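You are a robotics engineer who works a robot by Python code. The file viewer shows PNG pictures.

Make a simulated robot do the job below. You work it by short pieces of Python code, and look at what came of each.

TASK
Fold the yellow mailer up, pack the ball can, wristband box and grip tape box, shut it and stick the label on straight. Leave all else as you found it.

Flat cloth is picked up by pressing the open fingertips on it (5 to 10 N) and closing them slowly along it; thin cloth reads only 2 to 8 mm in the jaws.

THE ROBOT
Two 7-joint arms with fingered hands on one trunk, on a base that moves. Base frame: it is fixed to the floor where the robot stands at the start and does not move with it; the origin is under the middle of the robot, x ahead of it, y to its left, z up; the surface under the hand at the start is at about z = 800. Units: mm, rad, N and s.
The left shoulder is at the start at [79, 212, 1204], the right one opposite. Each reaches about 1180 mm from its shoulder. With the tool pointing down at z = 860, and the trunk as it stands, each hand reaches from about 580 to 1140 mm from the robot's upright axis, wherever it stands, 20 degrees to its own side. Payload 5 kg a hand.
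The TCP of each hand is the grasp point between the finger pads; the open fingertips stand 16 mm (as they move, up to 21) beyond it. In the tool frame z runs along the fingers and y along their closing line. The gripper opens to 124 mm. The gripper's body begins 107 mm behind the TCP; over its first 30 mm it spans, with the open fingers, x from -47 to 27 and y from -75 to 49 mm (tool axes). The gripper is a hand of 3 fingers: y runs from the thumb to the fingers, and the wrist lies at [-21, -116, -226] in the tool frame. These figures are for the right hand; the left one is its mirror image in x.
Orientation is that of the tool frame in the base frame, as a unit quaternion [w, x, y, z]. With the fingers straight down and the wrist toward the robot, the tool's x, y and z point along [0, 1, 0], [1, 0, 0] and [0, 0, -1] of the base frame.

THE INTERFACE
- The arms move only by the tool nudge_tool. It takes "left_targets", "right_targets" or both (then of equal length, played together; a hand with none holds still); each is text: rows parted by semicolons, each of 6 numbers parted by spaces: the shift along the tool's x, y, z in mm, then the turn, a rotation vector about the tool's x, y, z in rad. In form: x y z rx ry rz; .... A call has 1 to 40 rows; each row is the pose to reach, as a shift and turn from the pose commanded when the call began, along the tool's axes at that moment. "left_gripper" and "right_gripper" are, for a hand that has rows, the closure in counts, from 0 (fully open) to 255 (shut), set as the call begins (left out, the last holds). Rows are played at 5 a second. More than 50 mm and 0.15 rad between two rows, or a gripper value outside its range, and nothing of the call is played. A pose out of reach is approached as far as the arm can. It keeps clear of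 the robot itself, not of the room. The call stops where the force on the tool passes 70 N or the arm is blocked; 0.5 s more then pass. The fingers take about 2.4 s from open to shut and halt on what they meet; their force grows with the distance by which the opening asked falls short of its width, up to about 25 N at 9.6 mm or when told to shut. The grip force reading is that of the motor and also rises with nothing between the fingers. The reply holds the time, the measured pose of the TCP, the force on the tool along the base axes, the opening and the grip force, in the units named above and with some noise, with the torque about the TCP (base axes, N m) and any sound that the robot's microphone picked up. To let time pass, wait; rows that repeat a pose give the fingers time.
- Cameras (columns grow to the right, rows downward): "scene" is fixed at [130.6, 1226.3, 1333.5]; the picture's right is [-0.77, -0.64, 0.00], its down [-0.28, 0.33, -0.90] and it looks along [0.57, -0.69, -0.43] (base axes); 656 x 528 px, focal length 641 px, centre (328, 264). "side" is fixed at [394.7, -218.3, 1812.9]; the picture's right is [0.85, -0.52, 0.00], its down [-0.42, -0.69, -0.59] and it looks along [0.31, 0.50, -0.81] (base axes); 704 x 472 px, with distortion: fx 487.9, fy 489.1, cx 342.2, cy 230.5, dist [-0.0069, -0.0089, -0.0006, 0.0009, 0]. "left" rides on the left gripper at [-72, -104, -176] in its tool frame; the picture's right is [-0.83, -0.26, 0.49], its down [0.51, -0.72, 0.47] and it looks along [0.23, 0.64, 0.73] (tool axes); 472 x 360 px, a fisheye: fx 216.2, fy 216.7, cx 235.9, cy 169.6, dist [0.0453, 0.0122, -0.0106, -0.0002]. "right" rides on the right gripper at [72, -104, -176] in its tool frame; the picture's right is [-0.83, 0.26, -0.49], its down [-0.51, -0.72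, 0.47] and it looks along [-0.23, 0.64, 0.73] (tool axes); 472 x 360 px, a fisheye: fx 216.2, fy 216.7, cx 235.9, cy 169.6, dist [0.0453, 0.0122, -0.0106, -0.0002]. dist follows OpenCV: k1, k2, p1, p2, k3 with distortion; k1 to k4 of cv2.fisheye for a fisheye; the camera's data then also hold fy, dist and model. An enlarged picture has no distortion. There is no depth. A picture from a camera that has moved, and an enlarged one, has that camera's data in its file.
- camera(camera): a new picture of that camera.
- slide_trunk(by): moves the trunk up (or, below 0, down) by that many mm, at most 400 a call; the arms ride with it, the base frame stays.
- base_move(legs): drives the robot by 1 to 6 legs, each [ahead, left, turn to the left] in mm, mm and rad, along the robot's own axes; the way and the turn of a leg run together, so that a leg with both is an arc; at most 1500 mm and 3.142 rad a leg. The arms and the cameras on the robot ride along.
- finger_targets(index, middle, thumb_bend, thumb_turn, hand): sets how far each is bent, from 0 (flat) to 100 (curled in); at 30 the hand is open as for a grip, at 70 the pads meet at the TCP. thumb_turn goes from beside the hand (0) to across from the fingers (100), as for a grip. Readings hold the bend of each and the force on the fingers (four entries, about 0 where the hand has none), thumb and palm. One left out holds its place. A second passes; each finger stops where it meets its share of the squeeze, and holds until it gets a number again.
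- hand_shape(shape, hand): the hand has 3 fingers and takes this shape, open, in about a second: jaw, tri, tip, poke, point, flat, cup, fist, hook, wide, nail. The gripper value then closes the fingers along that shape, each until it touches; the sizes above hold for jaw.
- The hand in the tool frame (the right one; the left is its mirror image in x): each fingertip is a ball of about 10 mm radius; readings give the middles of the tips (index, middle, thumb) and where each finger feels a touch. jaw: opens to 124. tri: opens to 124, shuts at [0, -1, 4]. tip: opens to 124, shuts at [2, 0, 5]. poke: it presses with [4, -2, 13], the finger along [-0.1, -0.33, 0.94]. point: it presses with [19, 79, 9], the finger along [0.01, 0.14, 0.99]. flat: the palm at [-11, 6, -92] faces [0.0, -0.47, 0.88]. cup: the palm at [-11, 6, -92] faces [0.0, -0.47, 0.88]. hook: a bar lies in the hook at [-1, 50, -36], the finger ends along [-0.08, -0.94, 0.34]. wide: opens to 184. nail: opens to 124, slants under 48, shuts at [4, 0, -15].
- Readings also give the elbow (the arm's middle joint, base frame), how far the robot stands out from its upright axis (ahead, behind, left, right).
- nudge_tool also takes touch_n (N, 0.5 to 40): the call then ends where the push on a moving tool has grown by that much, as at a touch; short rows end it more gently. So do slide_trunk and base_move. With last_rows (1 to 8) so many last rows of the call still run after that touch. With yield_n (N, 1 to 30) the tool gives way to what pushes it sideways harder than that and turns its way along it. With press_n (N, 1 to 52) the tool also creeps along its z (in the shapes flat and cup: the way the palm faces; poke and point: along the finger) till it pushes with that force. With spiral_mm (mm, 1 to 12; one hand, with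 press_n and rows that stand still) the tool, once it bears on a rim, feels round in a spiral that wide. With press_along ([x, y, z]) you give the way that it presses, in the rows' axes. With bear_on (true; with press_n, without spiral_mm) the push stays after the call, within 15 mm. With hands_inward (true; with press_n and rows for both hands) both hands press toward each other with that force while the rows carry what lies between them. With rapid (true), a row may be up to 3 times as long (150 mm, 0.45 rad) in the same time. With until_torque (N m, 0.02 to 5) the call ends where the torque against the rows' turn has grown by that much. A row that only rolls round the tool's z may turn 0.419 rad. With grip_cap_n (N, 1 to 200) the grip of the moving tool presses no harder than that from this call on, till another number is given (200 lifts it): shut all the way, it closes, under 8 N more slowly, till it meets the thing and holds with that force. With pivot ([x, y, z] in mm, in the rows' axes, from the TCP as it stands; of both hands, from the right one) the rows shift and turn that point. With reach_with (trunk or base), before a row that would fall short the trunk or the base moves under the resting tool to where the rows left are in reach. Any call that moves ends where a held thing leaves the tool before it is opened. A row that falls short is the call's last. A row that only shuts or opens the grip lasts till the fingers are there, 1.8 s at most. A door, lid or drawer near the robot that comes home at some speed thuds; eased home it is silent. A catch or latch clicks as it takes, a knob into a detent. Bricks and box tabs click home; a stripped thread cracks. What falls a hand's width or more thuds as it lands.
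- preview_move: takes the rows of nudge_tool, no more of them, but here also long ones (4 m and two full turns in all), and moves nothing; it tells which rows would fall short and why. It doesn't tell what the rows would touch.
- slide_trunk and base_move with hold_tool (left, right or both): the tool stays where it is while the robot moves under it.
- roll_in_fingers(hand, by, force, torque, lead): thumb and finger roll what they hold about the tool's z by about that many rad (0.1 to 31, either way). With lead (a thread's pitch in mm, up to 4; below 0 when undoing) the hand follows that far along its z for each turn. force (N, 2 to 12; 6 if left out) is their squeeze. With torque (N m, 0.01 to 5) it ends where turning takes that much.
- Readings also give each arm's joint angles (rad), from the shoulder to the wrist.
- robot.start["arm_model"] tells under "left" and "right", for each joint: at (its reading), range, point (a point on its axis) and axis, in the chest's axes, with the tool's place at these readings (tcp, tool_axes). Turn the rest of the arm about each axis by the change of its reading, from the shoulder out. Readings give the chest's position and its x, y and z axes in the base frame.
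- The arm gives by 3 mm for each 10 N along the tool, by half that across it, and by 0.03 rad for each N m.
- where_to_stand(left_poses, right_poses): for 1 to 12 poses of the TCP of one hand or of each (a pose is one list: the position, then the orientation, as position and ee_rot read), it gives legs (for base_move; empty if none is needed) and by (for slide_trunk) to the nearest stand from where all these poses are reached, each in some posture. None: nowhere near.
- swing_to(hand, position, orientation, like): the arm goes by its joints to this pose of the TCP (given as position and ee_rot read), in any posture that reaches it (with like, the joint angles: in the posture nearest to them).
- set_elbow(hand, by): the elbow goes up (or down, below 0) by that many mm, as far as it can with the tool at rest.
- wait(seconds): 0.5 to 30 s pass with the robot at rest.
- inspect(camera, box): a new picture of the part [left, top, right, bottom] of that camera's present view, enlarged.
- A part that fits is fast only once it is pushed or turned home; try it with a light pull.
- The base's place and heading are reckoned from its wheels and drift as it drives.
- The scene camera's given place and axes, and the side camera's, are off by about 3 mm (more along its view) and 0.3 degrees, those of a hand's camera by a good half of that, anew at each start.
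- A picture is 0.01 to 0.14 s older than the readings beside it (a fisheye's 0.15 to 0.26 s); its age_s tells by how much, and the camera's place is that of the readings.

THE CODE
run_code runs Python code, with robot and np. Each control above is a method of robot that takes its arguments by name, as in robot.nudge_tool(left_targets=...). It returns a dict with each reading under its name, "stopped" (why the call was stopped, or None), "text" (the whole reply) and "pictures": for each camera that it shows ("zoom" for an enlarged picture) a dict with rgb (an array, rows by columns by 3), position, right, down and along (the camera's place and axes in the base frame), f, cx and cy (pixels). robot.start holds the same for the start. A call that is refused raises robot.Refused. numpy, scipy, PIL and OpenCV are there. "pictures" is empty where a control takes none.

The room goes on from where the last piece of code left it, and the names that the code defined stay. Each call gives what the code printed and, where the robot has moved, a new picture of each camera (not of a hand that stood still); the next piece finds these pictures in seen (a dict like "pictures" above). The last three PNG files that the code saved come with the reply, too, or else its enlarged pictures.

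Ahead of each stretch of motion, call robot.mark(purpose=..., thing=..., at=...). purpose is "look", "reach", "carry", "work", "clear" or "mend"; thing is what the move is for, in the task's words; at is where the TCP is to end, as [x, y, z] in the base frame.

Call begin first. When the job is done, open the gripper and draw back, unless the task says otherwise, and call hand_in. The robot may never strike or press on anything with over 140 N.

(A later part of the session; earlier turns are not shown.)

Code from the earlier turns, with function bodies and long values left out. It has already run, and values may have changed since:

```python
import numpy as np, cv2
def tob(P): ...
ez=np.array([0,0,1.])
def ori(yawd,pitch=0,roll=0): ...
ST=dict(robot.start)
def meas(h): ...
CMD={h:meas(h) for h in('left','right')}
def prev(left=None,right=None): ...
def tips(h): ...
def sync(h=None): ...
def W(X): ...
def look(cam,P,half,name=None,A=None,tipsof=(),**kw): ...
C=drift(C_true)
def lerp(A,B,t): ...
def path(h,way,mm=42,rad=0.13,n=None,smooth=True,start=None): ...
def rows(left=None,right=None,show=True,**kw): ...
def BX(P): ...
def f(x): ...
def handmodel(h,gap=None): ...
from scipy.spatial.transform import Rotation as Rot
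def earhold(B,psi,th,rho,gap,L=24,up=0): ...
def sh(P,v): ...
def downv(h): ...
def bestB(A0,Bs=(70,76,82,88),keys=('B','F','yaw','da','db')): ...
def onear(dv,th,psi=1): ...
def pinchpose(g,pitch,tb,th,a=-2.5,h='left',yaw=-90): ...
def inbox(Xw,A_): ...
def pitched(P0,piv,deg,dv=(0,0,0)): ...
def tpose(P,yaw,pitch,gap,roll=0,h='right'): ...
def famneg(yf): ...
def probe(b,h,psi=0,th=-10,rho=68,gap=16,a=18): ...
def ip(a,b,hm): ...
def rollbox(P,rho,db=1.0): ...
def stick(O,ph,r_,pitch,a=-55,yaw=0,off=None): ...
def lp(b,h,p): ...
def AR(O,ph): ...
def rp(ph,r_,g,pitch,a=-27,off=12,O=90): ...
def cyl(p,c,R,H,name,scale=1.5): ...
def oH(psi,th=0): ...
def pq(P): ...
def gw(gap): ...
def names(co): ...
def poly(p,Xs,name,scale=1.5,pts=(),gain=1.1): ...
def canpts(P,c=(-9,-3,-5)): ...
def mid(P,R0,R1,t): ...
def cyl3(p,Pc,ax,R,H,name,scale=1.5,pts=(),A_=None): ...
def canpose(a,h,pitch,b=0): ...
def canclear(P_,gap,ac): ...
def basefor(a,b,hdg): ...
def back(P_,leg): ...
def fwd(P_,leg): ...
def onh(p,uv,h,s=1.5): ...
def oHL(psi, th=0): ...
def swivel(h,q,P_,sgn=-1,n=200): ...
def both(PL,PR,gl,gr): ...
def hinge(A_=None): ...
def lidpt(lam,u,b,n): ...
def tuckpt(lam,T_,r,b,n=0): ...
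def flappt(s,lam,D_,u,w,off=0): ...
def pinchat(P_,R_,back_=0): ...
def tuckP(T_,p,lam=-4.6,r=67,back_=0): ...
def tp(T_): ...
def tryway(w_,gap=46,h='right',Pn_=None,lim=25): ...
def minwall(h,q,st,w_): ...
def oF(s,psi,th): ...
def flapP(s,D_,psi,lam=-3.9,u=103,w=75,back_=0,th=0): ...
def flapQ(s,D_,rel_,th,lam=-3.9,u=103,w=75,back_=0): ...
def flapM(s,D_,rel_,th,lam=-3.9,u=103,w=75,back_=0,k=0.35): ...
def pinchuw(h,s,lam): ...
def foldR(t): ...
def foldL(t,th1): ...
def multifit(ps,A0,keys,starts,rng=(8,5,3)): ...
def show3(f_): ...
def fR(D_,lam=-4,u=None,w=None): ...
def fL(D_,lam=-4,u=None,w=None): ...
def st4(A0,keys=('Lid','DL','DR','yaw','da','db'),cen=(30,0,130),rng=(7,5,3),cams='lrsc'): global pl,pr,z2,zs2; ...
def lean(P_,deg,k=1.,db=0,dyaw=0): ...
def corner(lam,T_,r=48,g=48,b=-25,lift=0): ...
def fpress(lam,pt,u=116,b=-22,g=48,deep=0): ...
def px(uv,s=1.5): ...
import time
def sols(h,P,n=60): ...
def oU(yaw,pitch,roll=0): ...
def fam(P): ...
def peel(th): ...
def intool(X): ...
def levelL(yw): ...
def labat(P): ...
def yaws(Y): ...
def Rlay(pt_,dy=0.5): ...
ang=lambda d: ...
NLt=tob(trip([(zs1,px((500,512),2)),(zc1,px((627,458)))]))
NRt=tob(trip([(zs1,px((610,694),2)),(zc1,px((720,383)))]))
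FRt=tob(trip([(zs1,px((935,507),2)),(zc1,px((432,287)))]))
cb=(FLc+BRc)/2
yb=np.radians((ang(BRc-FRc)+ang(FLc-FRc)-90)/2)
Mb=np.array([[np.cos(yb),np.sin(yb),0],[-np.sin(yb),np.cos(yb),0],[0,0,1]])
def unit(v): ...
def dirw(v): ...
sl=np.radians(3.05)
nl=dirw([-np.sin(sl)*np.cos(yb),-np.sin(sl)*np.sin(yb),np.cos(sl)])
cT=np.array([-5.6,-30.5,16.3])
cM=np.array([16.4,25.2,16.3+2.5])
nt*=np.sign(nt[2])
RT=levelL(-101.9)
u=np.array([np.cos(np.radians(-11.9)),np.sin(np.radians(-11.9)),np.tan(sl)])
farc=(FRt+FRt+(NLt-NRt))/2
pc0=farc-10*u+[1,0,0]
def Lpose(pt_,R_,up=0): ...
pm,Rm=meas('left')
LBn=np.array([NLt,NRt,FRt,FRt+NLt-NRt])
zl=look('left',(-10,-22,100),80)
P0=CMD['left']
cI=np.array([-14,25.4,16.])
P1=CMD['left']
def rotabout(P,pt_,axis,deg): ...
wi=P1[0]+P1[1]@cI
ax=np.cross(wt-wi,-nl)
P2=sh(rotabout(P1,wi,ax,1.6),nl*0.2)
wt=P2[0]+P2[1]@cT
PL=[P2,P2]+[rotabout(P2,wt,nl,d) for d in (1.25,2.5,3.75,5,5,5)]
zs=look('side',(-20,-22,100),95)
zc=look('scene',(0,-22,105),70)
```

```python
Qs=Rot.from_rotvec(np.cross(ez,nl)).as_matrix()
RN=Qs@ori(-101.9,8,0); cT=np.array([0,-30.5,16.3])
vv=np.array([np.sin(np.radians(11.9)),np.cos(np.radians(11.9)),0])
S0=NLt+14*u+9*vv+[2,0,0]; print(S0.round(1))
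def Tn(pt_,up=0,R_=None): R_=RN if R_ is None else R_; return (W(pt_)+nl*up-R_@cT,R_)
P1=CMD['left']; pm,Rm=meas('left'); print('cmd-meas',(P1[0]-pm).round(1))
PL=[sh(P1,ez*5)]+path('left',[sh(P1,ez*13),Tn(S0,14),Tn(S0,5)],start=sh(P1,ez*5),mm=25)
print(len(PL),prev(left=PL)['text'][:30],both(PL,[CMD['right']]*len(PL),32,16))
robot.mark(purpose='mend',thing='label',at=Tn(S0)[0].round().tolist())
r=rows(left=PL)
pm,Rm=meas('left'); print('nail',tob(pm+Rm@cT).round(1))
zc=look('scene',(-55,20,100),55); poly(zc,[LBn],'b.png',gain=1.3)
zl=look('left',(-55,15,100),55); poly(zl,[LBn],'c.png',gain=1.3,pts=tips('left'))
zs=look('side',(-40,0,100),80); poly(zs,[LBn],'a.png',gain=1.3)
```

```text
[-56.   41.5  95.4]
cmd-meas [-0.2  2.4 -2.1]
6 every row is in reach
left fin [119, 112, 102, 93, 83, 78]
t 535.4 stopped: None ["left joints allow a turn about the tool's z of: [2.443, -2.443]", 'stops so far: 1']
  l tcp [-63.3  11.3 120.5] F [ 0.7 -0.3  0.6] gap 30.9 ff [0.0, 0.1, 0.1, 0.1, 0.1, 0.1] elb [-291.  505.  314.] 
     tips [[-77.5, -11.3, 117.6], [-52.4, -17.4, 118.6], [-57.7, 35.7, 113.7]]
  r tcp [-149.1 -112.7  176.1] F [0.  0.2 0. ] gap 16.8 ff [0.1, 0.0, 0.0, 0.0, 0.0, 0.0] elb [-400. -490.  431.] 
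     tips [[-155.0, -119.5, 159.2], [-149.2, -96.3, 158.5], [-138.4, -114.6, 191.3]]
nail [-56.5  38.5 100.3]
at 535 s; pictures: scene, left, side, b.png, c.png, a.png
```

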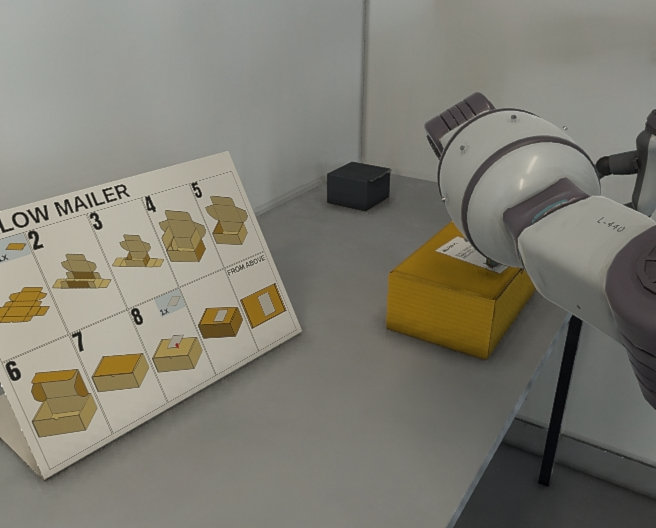

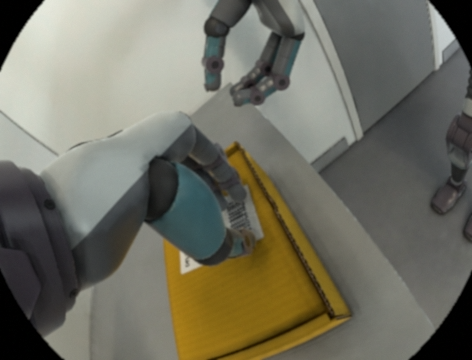

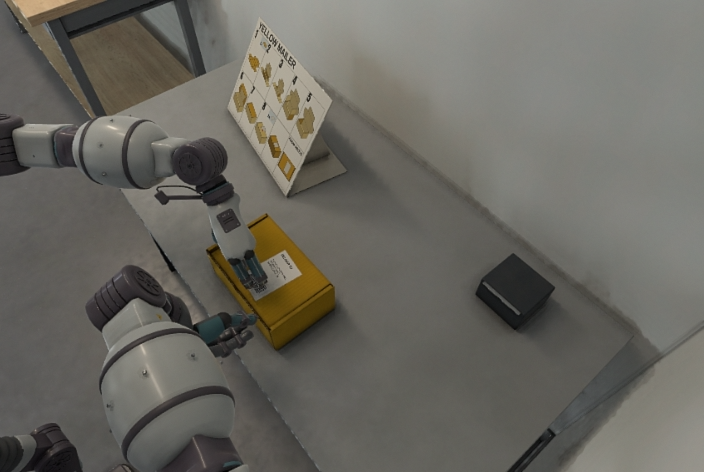

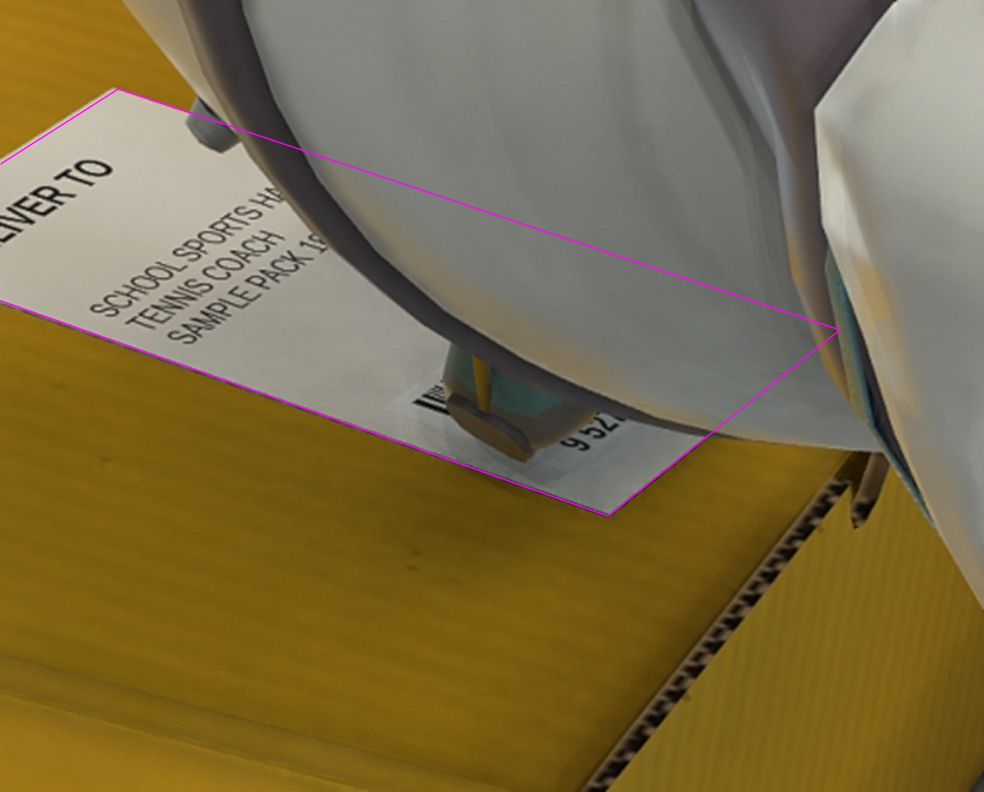

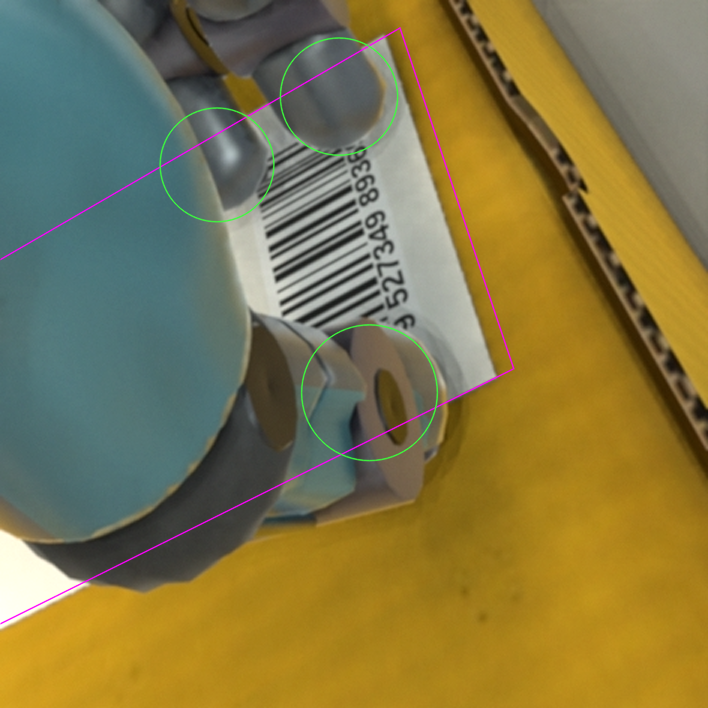

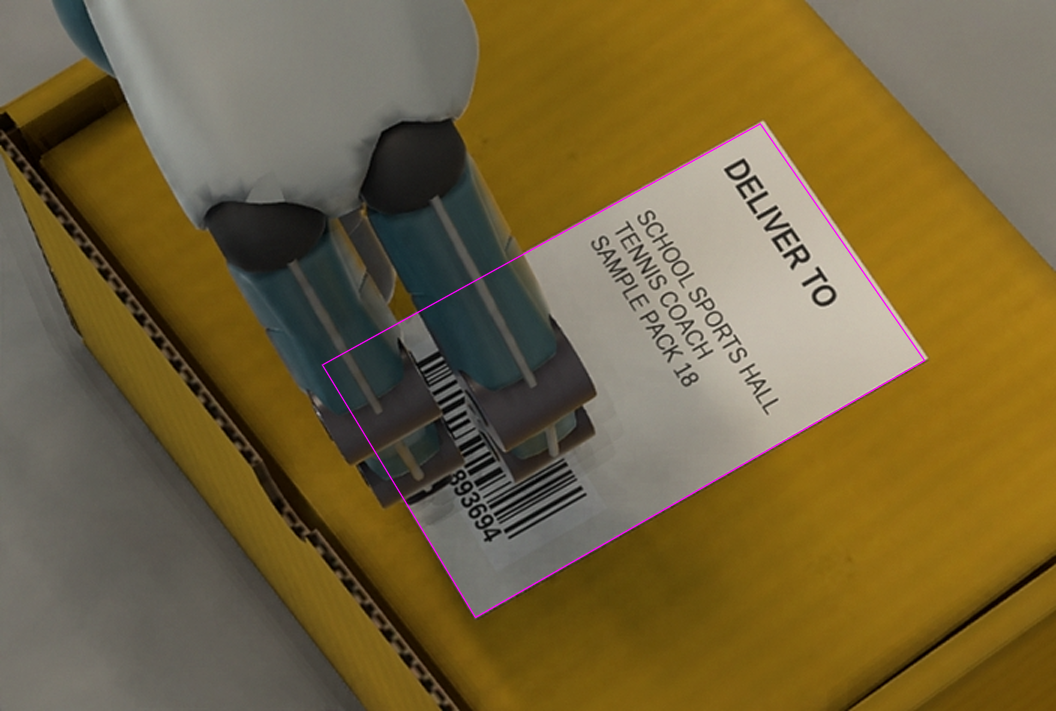

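```python
sync('left'); P1=sh(CMD['left'],dirw(vv)*3)
r=rows(left=[sh(P1,-nl*3),sh(P1,-nl*5.5),sh(P1,-nl*5.5)])
for k in range(4):
    if ST['left_finger forces'][4]>0.5: break
    r=rows(left=[sh(CMD['left'],-nl*1.0)]*2,show=False); print(ST['left_finger forces'])
pm,Rm=meas('left'); print('nail',tob(pm+Rm@cT).round(1),ST['left_finger forces'],ST['left_touch'],ST['left_fingertips'])
zc=look('scene',(-55,20,100),55); poly(zc,[LBn],'b.png',gain=1.3)
zl=look('left',(-55,15,100),55); poly(zl,[LBn],'c.png',gain=1.3)
```

```text
t 536.1 stopped: None ["left joints allow a turn about the tool's z of: [2.443, -2.443]", 'stops so far: 1']
  l tcp [-64.   15.8 115.6] F [ 0.7  0.  -0.8] gap 30.9 ff [0.0, 0.0, 0.1, 0.0, 0.0, 0.0] elb [-295.  504.  313.] 
     tips [[-78.2, -6.8, 112.8], [-53.1, -12.9, 113.7], [-58.4, 40.1, 108.8]]
  r tcp [-149.6 -111.8  176.3] F [ 0.5  0.3 -0.5] gap 16.8 ff [0.1, 0.0, 0.0, 0.0, 0.1, 0.0] elb [-400. -488.  430.] 
     tips [[-155.6, -118.6, 159.4], [-149.7, -95.4, 158.7], [-138.8, -113.6, 191.4]]
[0.0, 0.0, 0.0, 0.0, 0.9, 0.1]
nail [-55.   42.3  94.4] [0.0, 0.0, 0.0, 0.0, 0.9, 0.1] [None, None, [-5.3, -31.5, 16.2]] [[-9.4, 24.4, 5.6], [16.4, 25.2, 6.3], [-0.4, -26.0, 3.0]]
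at 537 s; pictures: scene, left, side, b.png, c.png
```

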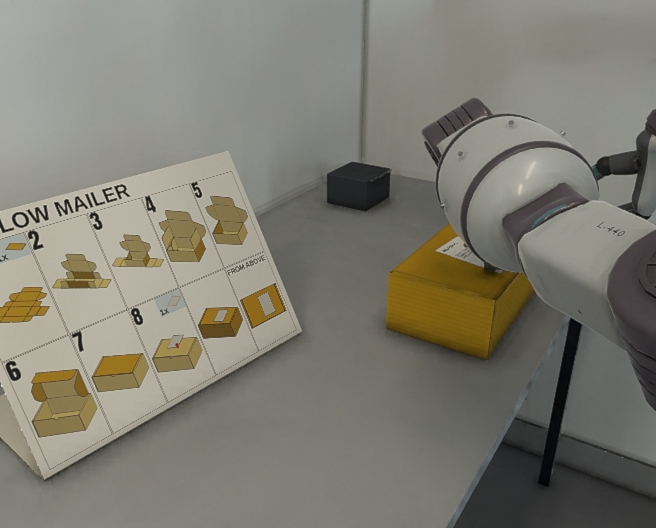

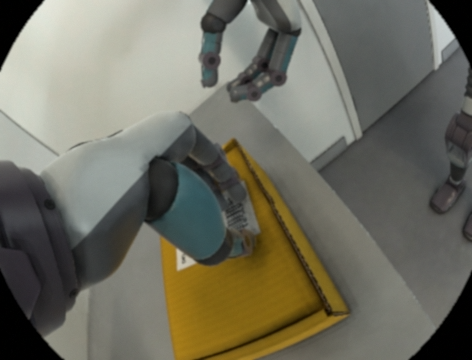

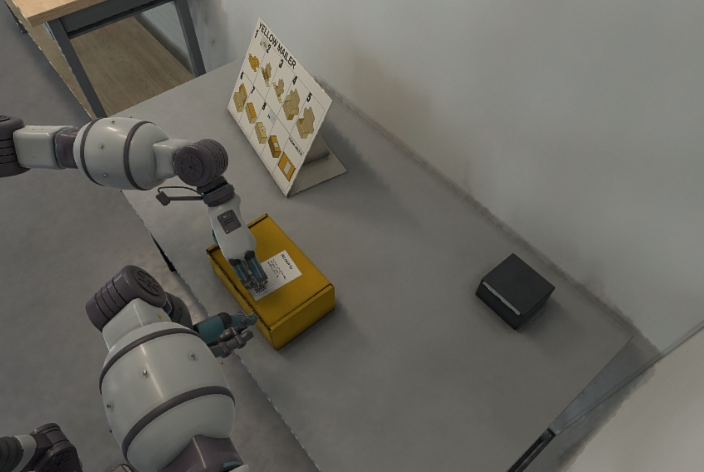

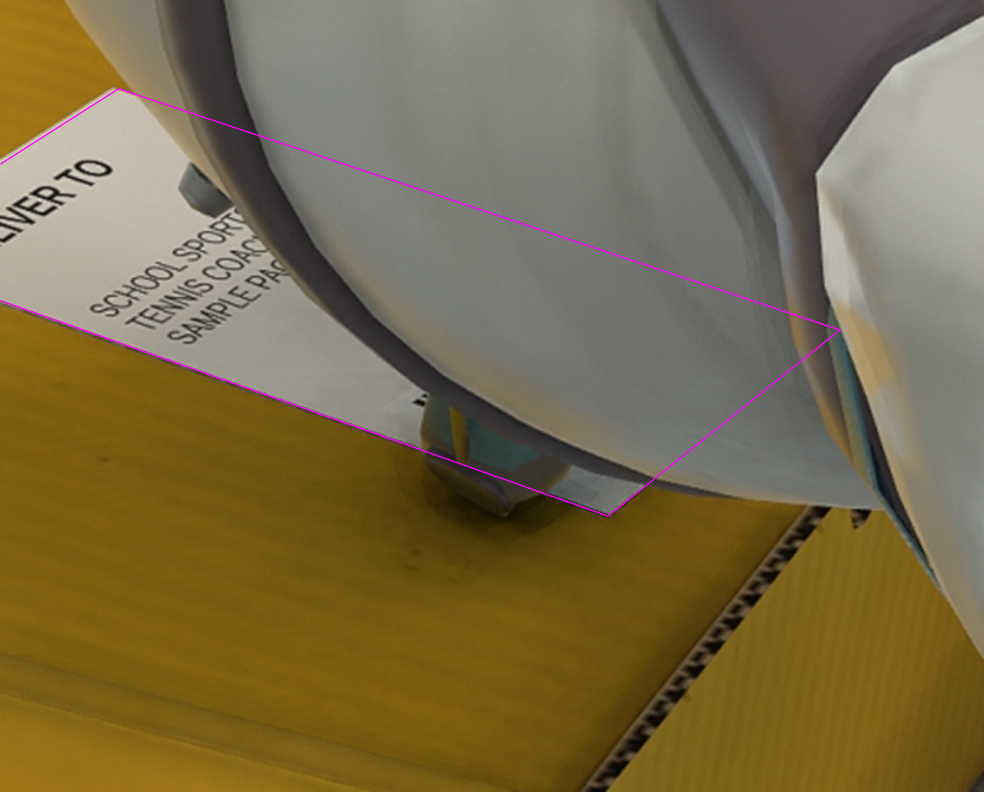

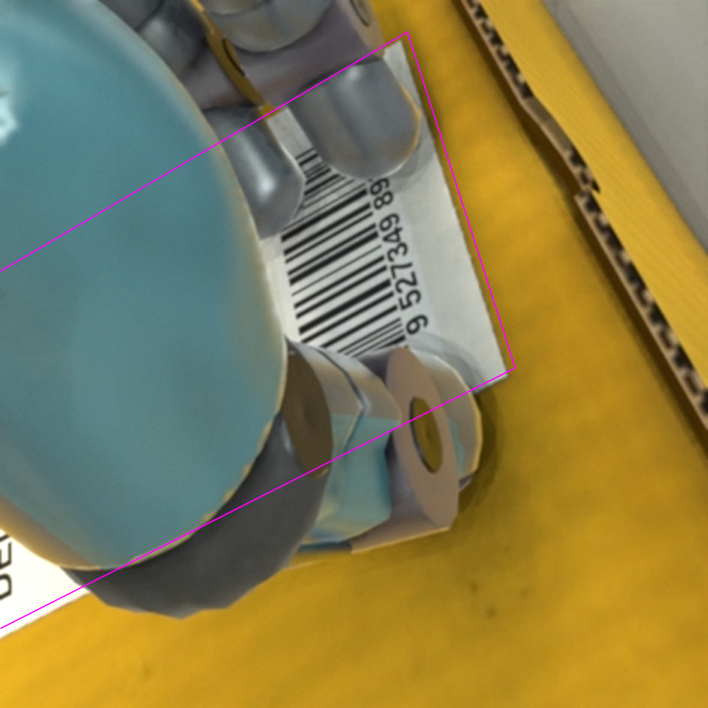

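```python
P1=CMD['left']; dv=-dirw(vv); dv=unit(dv-nl*(dv@nl))
robot.mark(purpose='mend',thing='label',at=(P1[0]+dv*15).round().tolist())
r=rows(left=[sh(P1,dv*s_-nl*0.6) for s_ in (3,6,8,10,12,13.5,15,15)])
pm,Rm=meas('left'); print('nail',tob(pm+Rm@cT).round(1),ST['left_finger forces'],ST['left_touch'],ST.get('left_mean force'))
time.sleep(0.3)
zc=look('scene',(-55,20,100),55); poly(zc,[LBn],'b.png',gain=1.3)
zl=look('left',(-55,15,100),55); poly(zl,[LBn],'c.png',gain=1.3)
zs=look('side',(-40,0,100),80); poly(zs,[LBn],'a.png',gain=1.3)
```

```text
t 538.5 stopped: None ["left joints allow a turn about the tool's z of: [2.443, -2.443]", 'stops so far: 1']
  l tcp [-66.7   0.9 114.1] F [0.1 0.8 0.6] gap 30.1 ff [0.0, 0.1, 0.0, 0.0, 0.8, 0.1] elb [-292.  492.  311.] 
     tips [[-80.9, -21.6, 111.2], [-55.8, -27.7, 112.0], [-62.4, 23.9, 108.3]]
  r tcp [-149.8 -112.   176.2] F [0.8 0.2 0. ] gap 16.8 ff [0.0, 0.0, 0.1, 0.1, 0.0, 0.0] elb [-399. -491.  431.] 
     tips [[-155.7, -118.8, 159.3], [-149.9, -95.6, 158.6], [-139.0, -113.9, 191.3]]
nail [-59.9  28.2  94. ] [0.0, 0.1, 0.0, 0.0, 0.8, 0.1] [None, None, [-5.5, -28.1, 15.3]] [-1.63, -0.62, 3.77]
at 538 s; pictures: scene, left, side, b.png, c.png, a.png
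```

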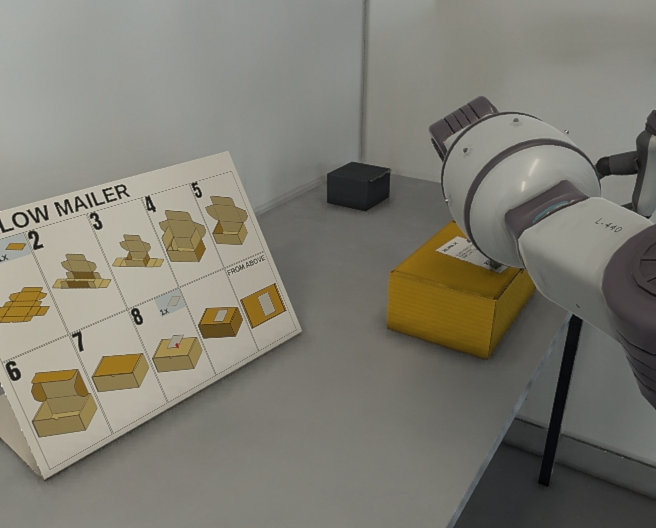

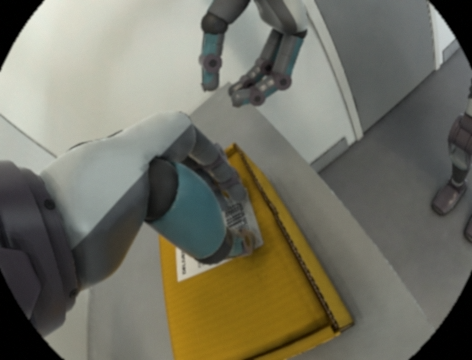

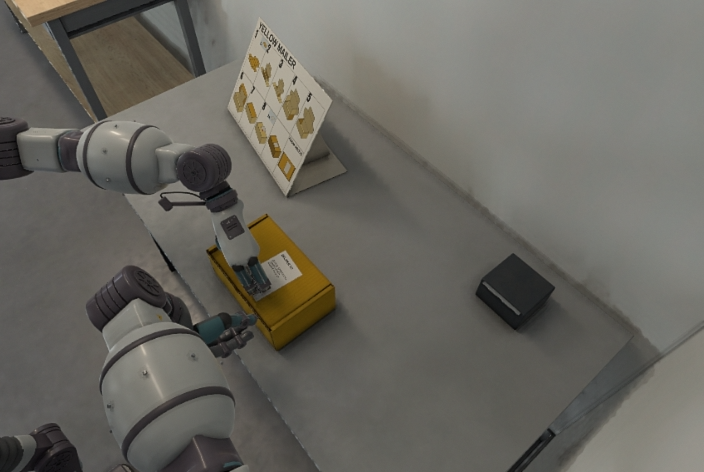

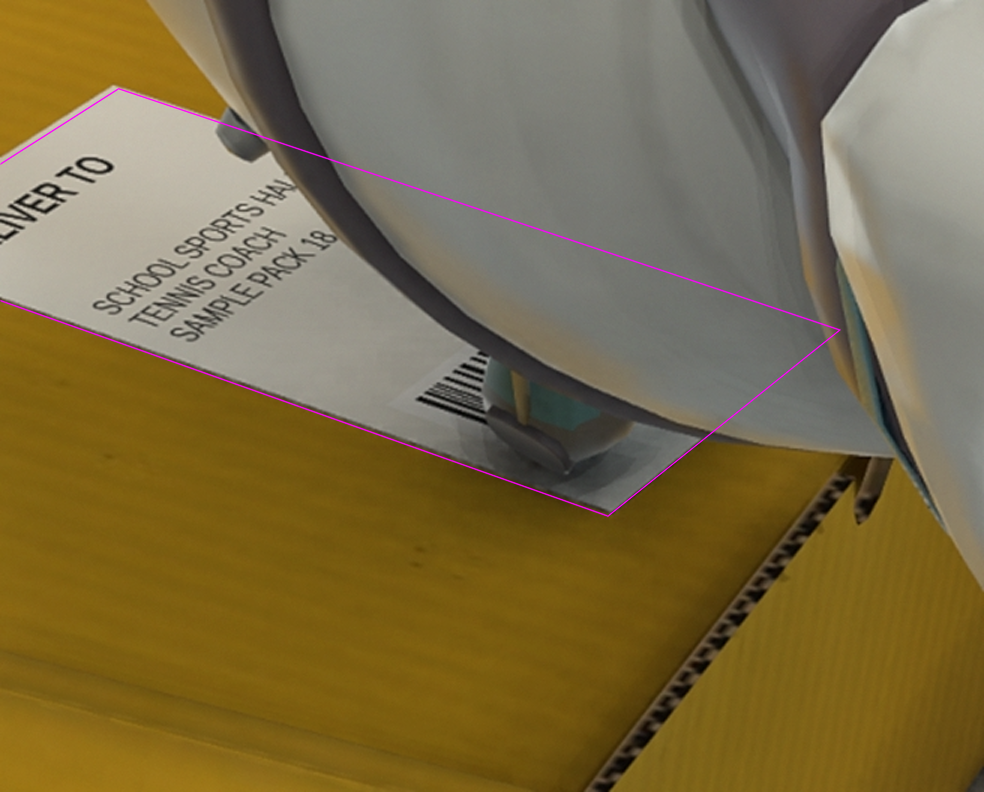

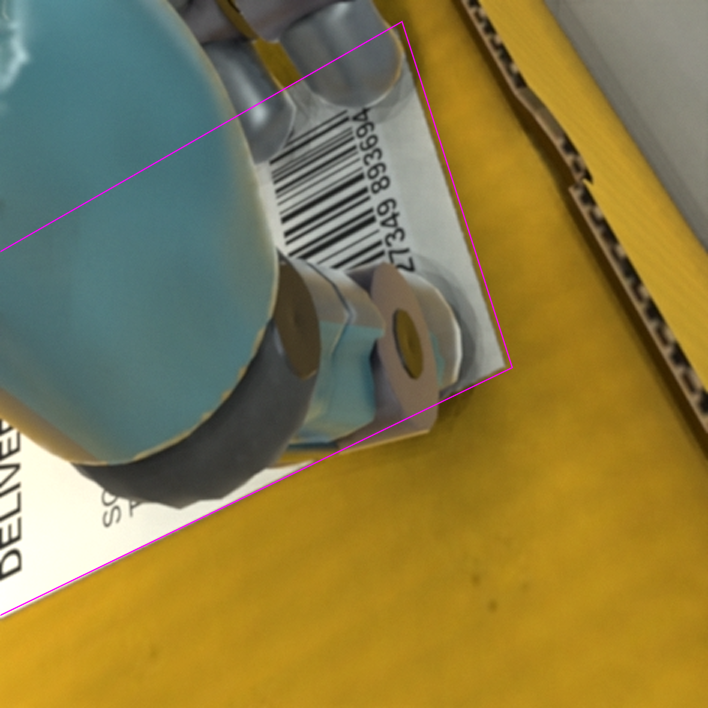

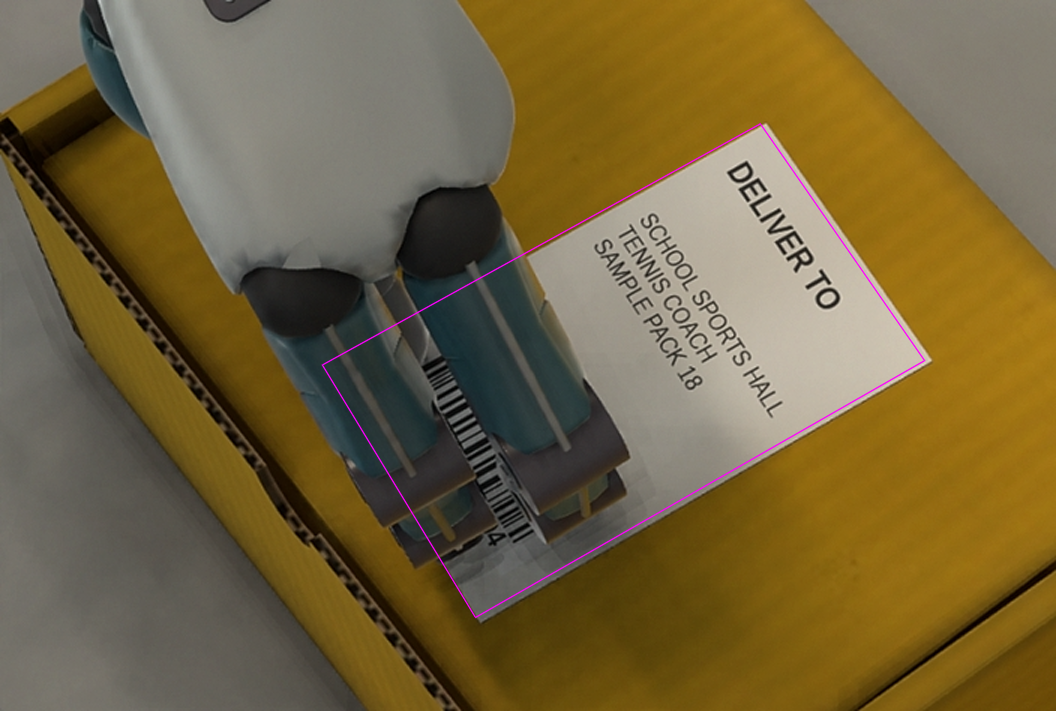

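```python
sh1=np.array([0.1,-0.9,0]); LBn=LBn+sh1; NLt=LBn[0]; NRt=LBn[1]; FRt=LBn[2]
RN2=Qs@ori(-97,15,0); du=unit(dirw(u))
RN2=Rot.from_rotvec(unit(np.cross(du,-nl))*np.radians(5)).as_matrix()@RN2
print('x axis',tob(C+RN2[:,0]).round(2))
cT=np.array([5.5,-30.5,16.3])
S1=NLt-4.5*u-12*vv+[1.0,0.5,0]; print(S1.round(1))
Ph,rh,Nh=handmodel('left',31)
def rimclear(P):
    Pm=BX(P[0]+Ph@P[1].T); Pb=(Pm-[cb[0],cb[1]-0.9,0])@Mb.T
    d=np.linalg.norm(np.maximum(np.abs(Pb-[-80.5,0,50])-[2,130,50.5],0),axis=1)-rh; k=d.argmin(); return round(d[k],1),Nh[k]
print(rimclear(Tn(S1,0,RN2)),rimclear(Tn(S1,-2,RN2)))
P1=CMD['left']; pm,Rm=meas('left'); print('cmd-meas',(P1[0]-pm).round(1))
PL=[sh(P1,ez*4),lerp(sh(P1,ez*8),Tn(S1,8,RN2),.5),Tn(S1,7,RN2),Tn(S1,3,RN2)]
print(prev(left=PL)['text'][:30],both(PL,[CMD['right']]*len(PL),32,16))
```

```text
x axis [ 0.99 -0.12 -0.03]
[-79.4  24.4  94.4]
(np.float64(3.2), np.str_('thumb')) (np.float64(2.3), np.str_('thumb'))
cmd-meas [ 1.6 -1.  -0.8]
every row is in reach
left fin [66, 63, 59, 59]
at 538 s; pictures: scene, side
```

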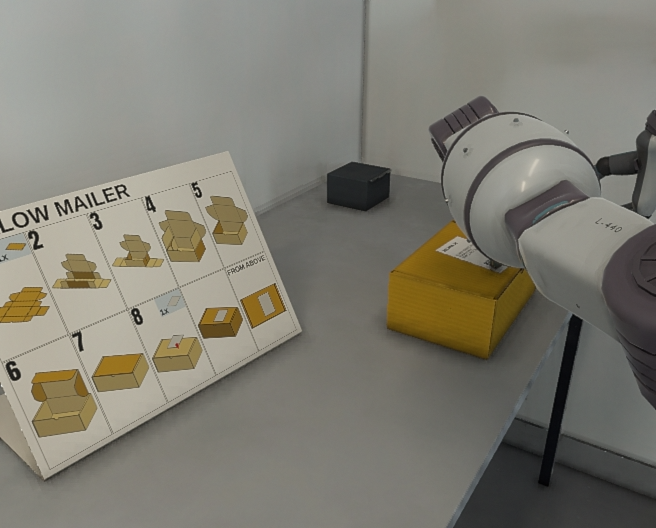

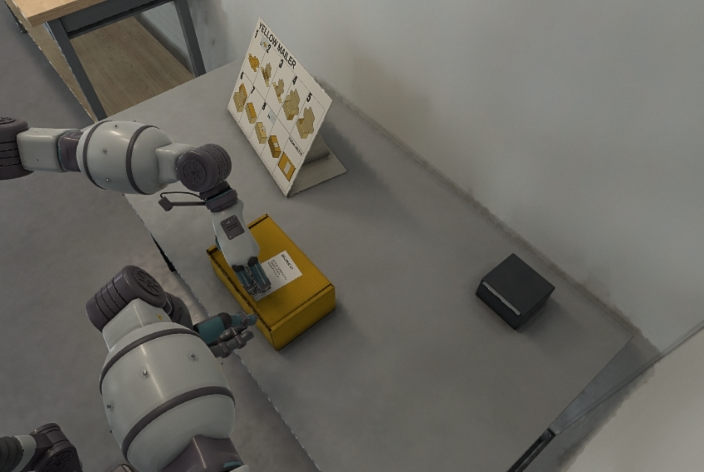

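```python
S1=NLt-4.0*u-9*vv+[1.0,0.5,0]
PL=[sh(P1,ez*4),lerp(sh(P1,ez*8),Tn(S1,8,RN2),.5),Tn(S1,7,RN2),Tn(S1,3,RN2),Tn(S1,1,RN2)]
robot.mark(purpose='mend',thing='label',at=PL[-1][0].round().tolist())
r=rows(left=PL)
for k in range(4):
    if max(ST['left_finger forces'])>0.5: break
    r=rows(left=[sh(CMD['left'],-nl*1.0)]*2,show=False); print(ST['left_finger forces'])
pm,Rm=meas('left'); print('nail',tob(pm+Rm@cT).round(1),ST['left_finger forces'],ST['left_touch'])
time.sleep(0.3)
zl=look('left',(-70,15,98),50); poly(zl,[LBn],'c.png',gain=1.3)
zr=look('right',(-70,15,98),50); poly(zr,[LBn],'b.png',gain=1.3)
zs=look('side',(-40,0,100),80); poly(zs,[LBn],'a.png',gain=1.3)
```

```text
t 539.9 stopped: None ["left joints allow a turn about the tool's z of: [2.443, -2.443]", 'stops so far: 1']
  l tcp [-88.3   4.4 119.2] F [ 0.5  0.2 -0.1] gap 31.0 ff [0.1, 0.1, 0.0, 0.0, 0.0, 0.0] elb [-316.  512.  289.] 
     tips [[-100.7, -19.2, 120.3], [-75.2, -23.4, 118.9], [-85.4, 28.8, 109.5]]
  r tcp [-149.8 -111.6  176.6] F [ 0.3 -0.2 -0.3] gap 16.8 ff [0.0, 0.0, 0.0, 0.0, 0.0, 0.0] elb [-400. -487.  430.] 
     tips [[-155.7, -118.4, 159.7], [-149.9, -95.2, 159.0], [-139.0, -113.5, 191.7]]
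[0.0, 0.0, 0.1, 0.0, 0.0, 0.0]
[0.0, 0.0, 0.1, 0.0, 0.0, 0.1]
[0.1, 0.1, 0.0, 0.1, 0.0, 0.0]
[0.0, 0.1, 0.0, 0.1, 0.6, 0.1]
nail [-79.1  28.9  92.3] [0.0, 0.1, 0.0, 0.1, 0.6, 0.1] [None, None, [-4.6, -29.7, 15.6]]
at 542 s; pictures: scene, left, side, c.png, b.png, a.png
```

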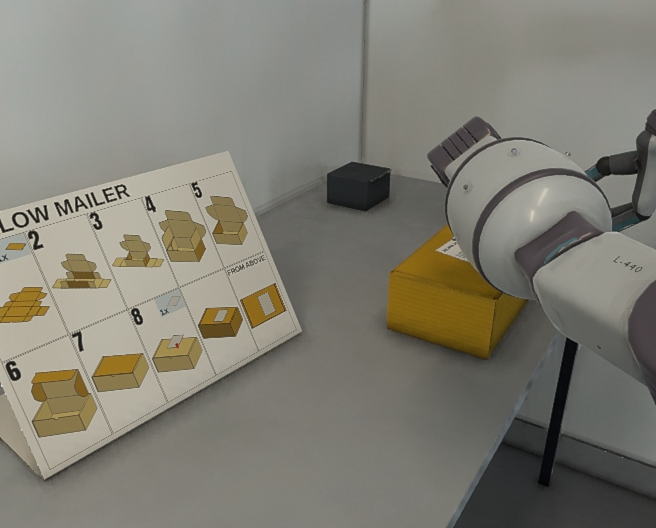

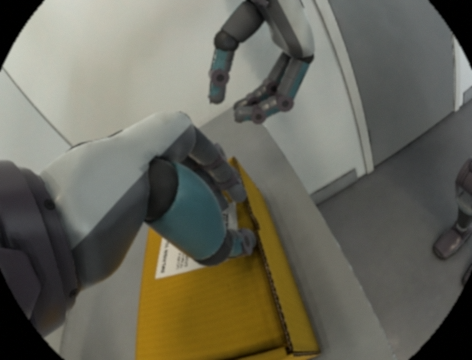

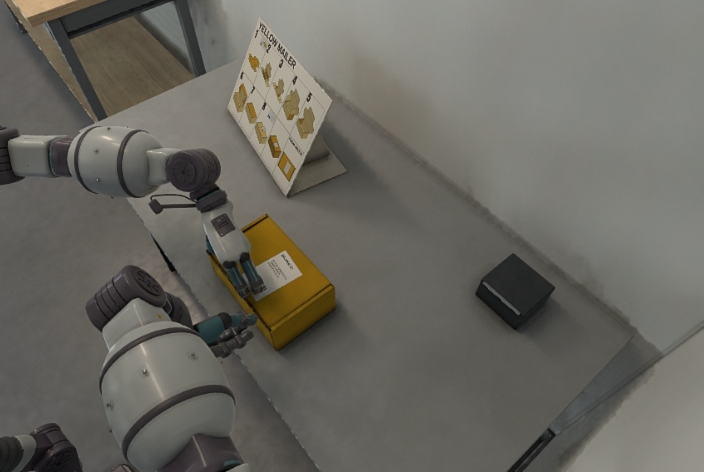

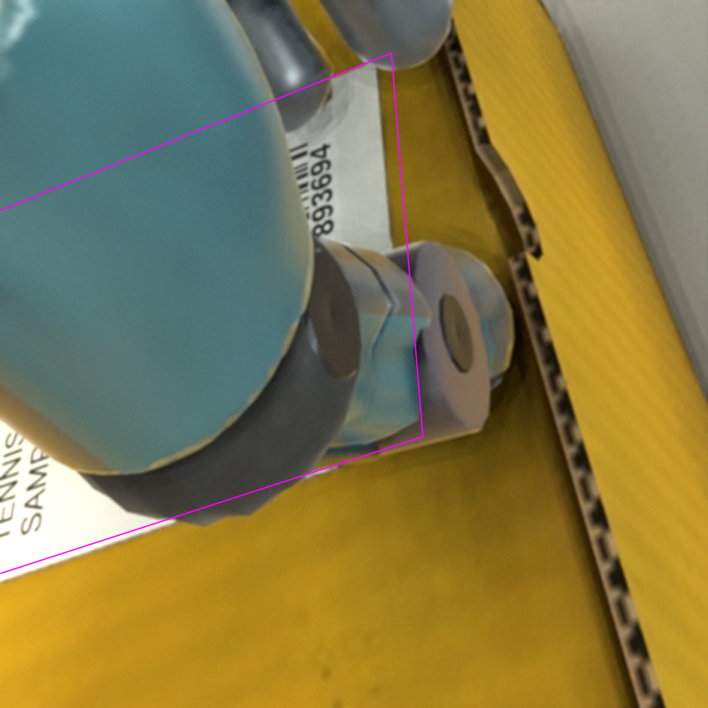

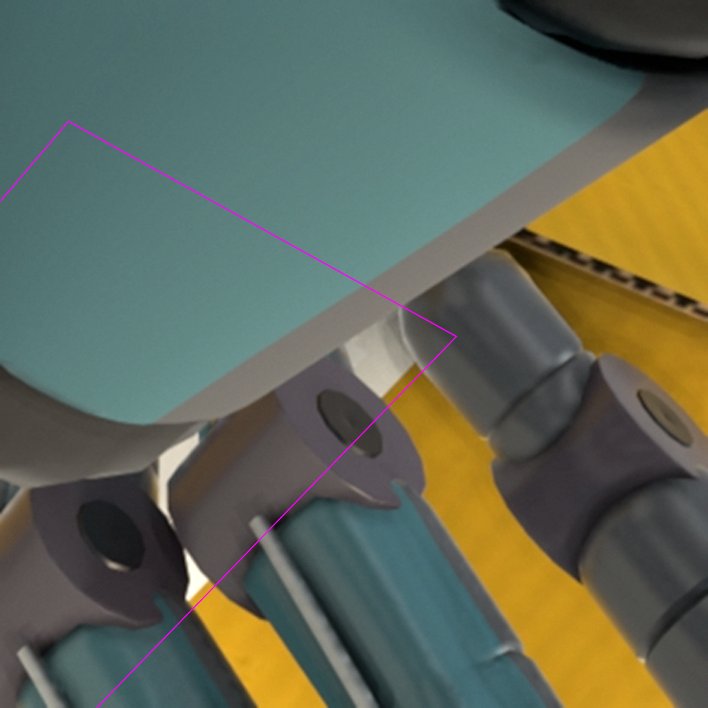

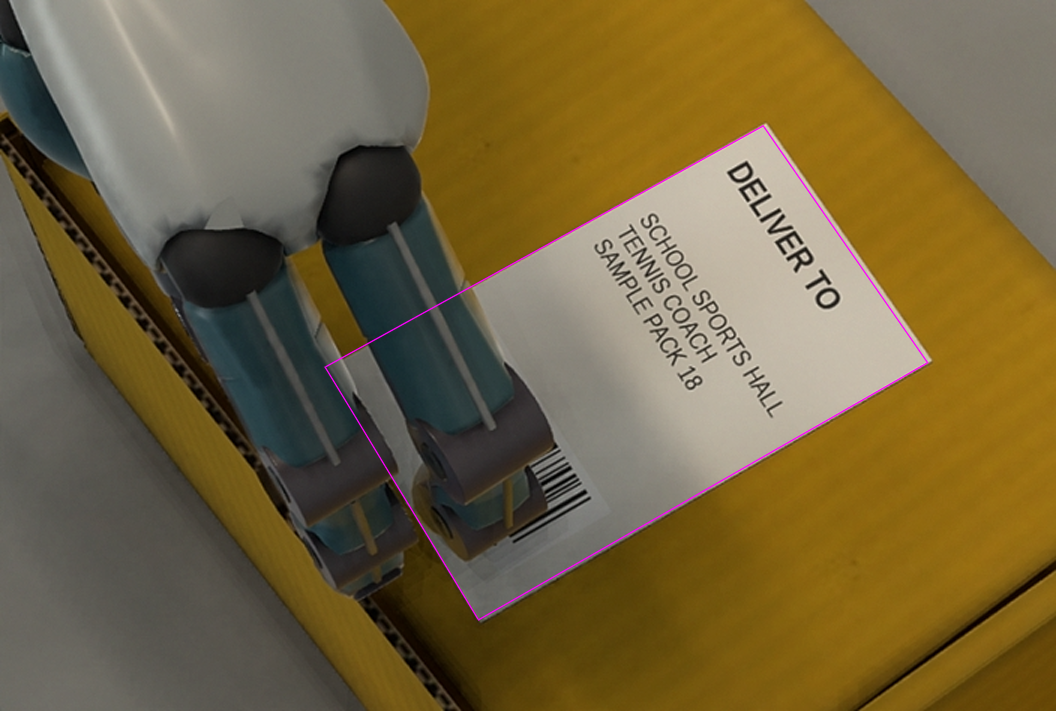

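```python
P1=CMD['left']; wc=P1[0]+P1[1]@np.array([0,-30,15.6])
P2=sh(rotabout(P1,wc,np.cross(du,-nl),9),-nl*0.3)
r=rows(left=[lerp(P1,P2,.5),P2,P2]); print(ST['left_finger forces'],ST['left_touch'])
for k in range(3):
    if max(ST['left_finger forces'])>0.7: break
    r=rows(left=[sh(CMD['left'],-nl*0.8)]*2,show=False); print(ST['left_finger forces'],ST['left_touch'])
P2=CMD['left']
def nailp():
    pm,Rm=meas('left'); t=ST['left_touch'][2] if ST['left_touch'] else None
    return None if t is None else tob(pm+Rm@np.array(t)).round(1)
print(nailp())
for s_ in ((2,4,5.5),(6.5,7.5,7.5),(8.5,9.5,9.5)):
    r=rows(left=[sh(P2,du*x-nl*0.3) for x in s_],show=False); print(s_,ST['left_force'],ST['left_finger forces'],ST['left_touch'],nailp(),ST['left_fingertips'][2])
time.sleep(0.3)
zl=look('left',(-50,0,98),70); poly(zl,[LBn],'c.png',gain=1.3)
zs=look('side',(-40,0,100),80); poly(zs,[LBn],'a.png',gain=1.3)
```

```text
t 543.0 stopped: None ["left joints allow a turn about the tool's z of: [2.269, -3.491]", 'stops so far: 1']
  l tcp [-84.1   3.4 115.6] F [-0.1  0.4  4.6] gap 28.6 ff [0.1, 0.2, 0.0, 0.1, 3.8, 0.0] elb [-302.  492.  297.] 
     tips [[-96.2, -20.3, 117.8], [-71.3, -24.3, 112.4], [-83.0, 27.1, 106.3]]
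  r tcp [-150.1 -111.5  176.4] F [ 0.1  0.6 -0.2] gap 16.8 ff [0.0, 0.0, 0.1, 0.0, 0.0, 0.0] elb [-398. -488.  435.] 
     tips [[-156.0, -118.3, 159.5], [-150.2, -95.1, 158.8], [-139.3, -113.5, 191.5]]
[0.1, 0.2, 0.0, 0.1, 3.8, 0.0] [None, None, [8.0, -28.0, 16.1]]
[-77.6  26.2  92.2]
(2, 4, 5.5) [-1.1, 0.8, 2.2] [0.0, 0.0, 0.0, 0.0, 3.2, 0.0] [None, None, [7.0, -27.8, 14.3]] [-72.7  27.5  93.4] [-0.6, -26.5, 3.2]
(6.5, 7.5, 7.5) [-2.7, -0.4, 2.9] [0.0, 0.1, 0.1, 0.0, 4.7, 0.1] [None, None, [7.0, -29.0, 14.9]] [-70.7  25.9  92.9] [-0.8, -27.0, 3.7]
(8.5, 9.5, 9.5) [-1.9, 0.1, 2.9] [0.0, 0.0, 0.0, 0.0, 4.8, 0.0] [None, None, [7.7, -30.8, 14.5]] [-66.9  26.5  93.9] [0.4, -27.1, 4.4]
at 546 s; pictures: scene, left, side, c.png, a.png
```

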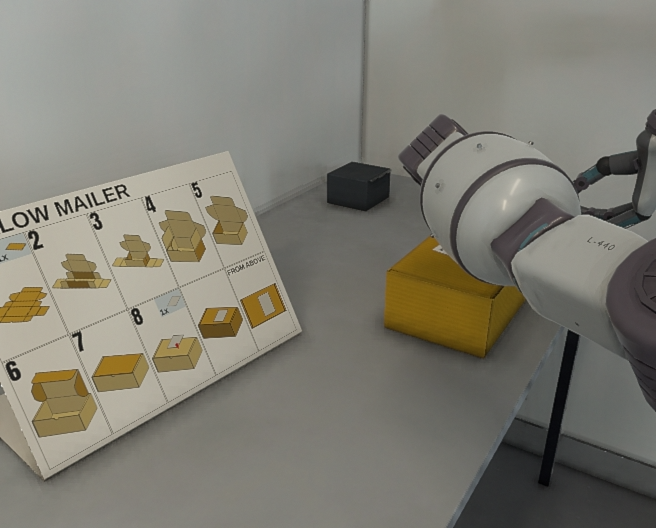

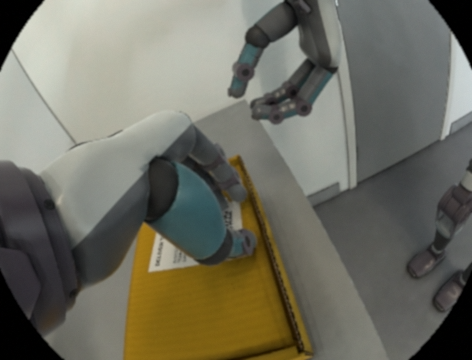

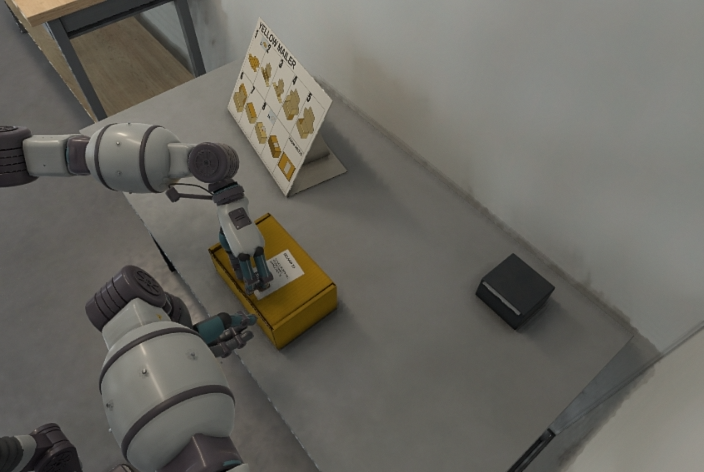

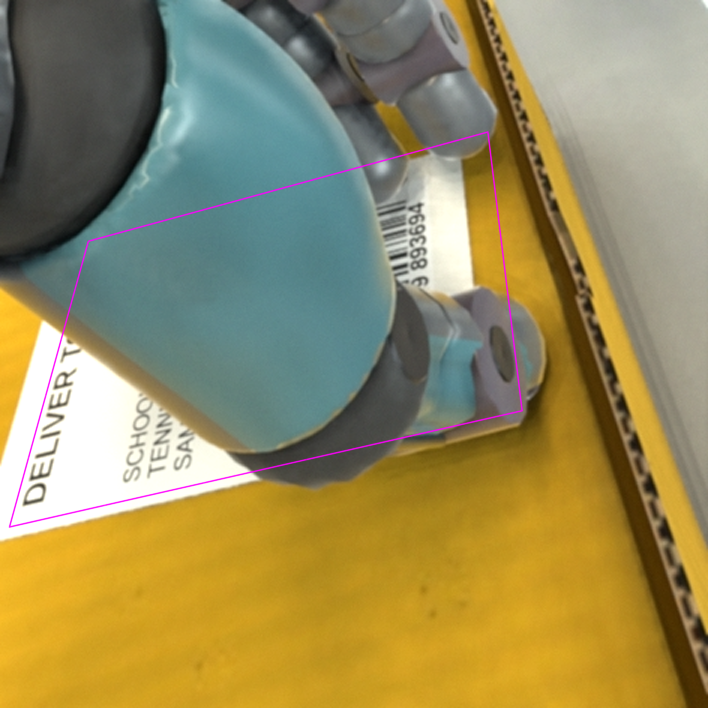

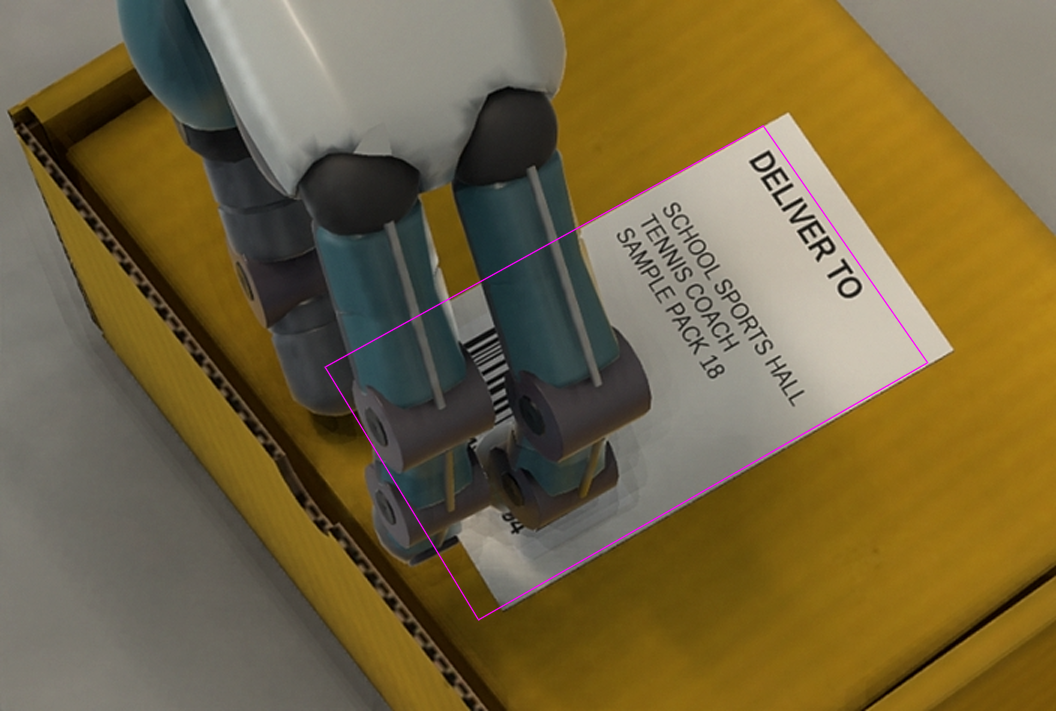

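```python
zs1=look('side',(-12,0,95),150); poly(zs1,[],'a.png',gain=1.4,scale=2)
```

```text
at 546 s; pictures: a.png
```

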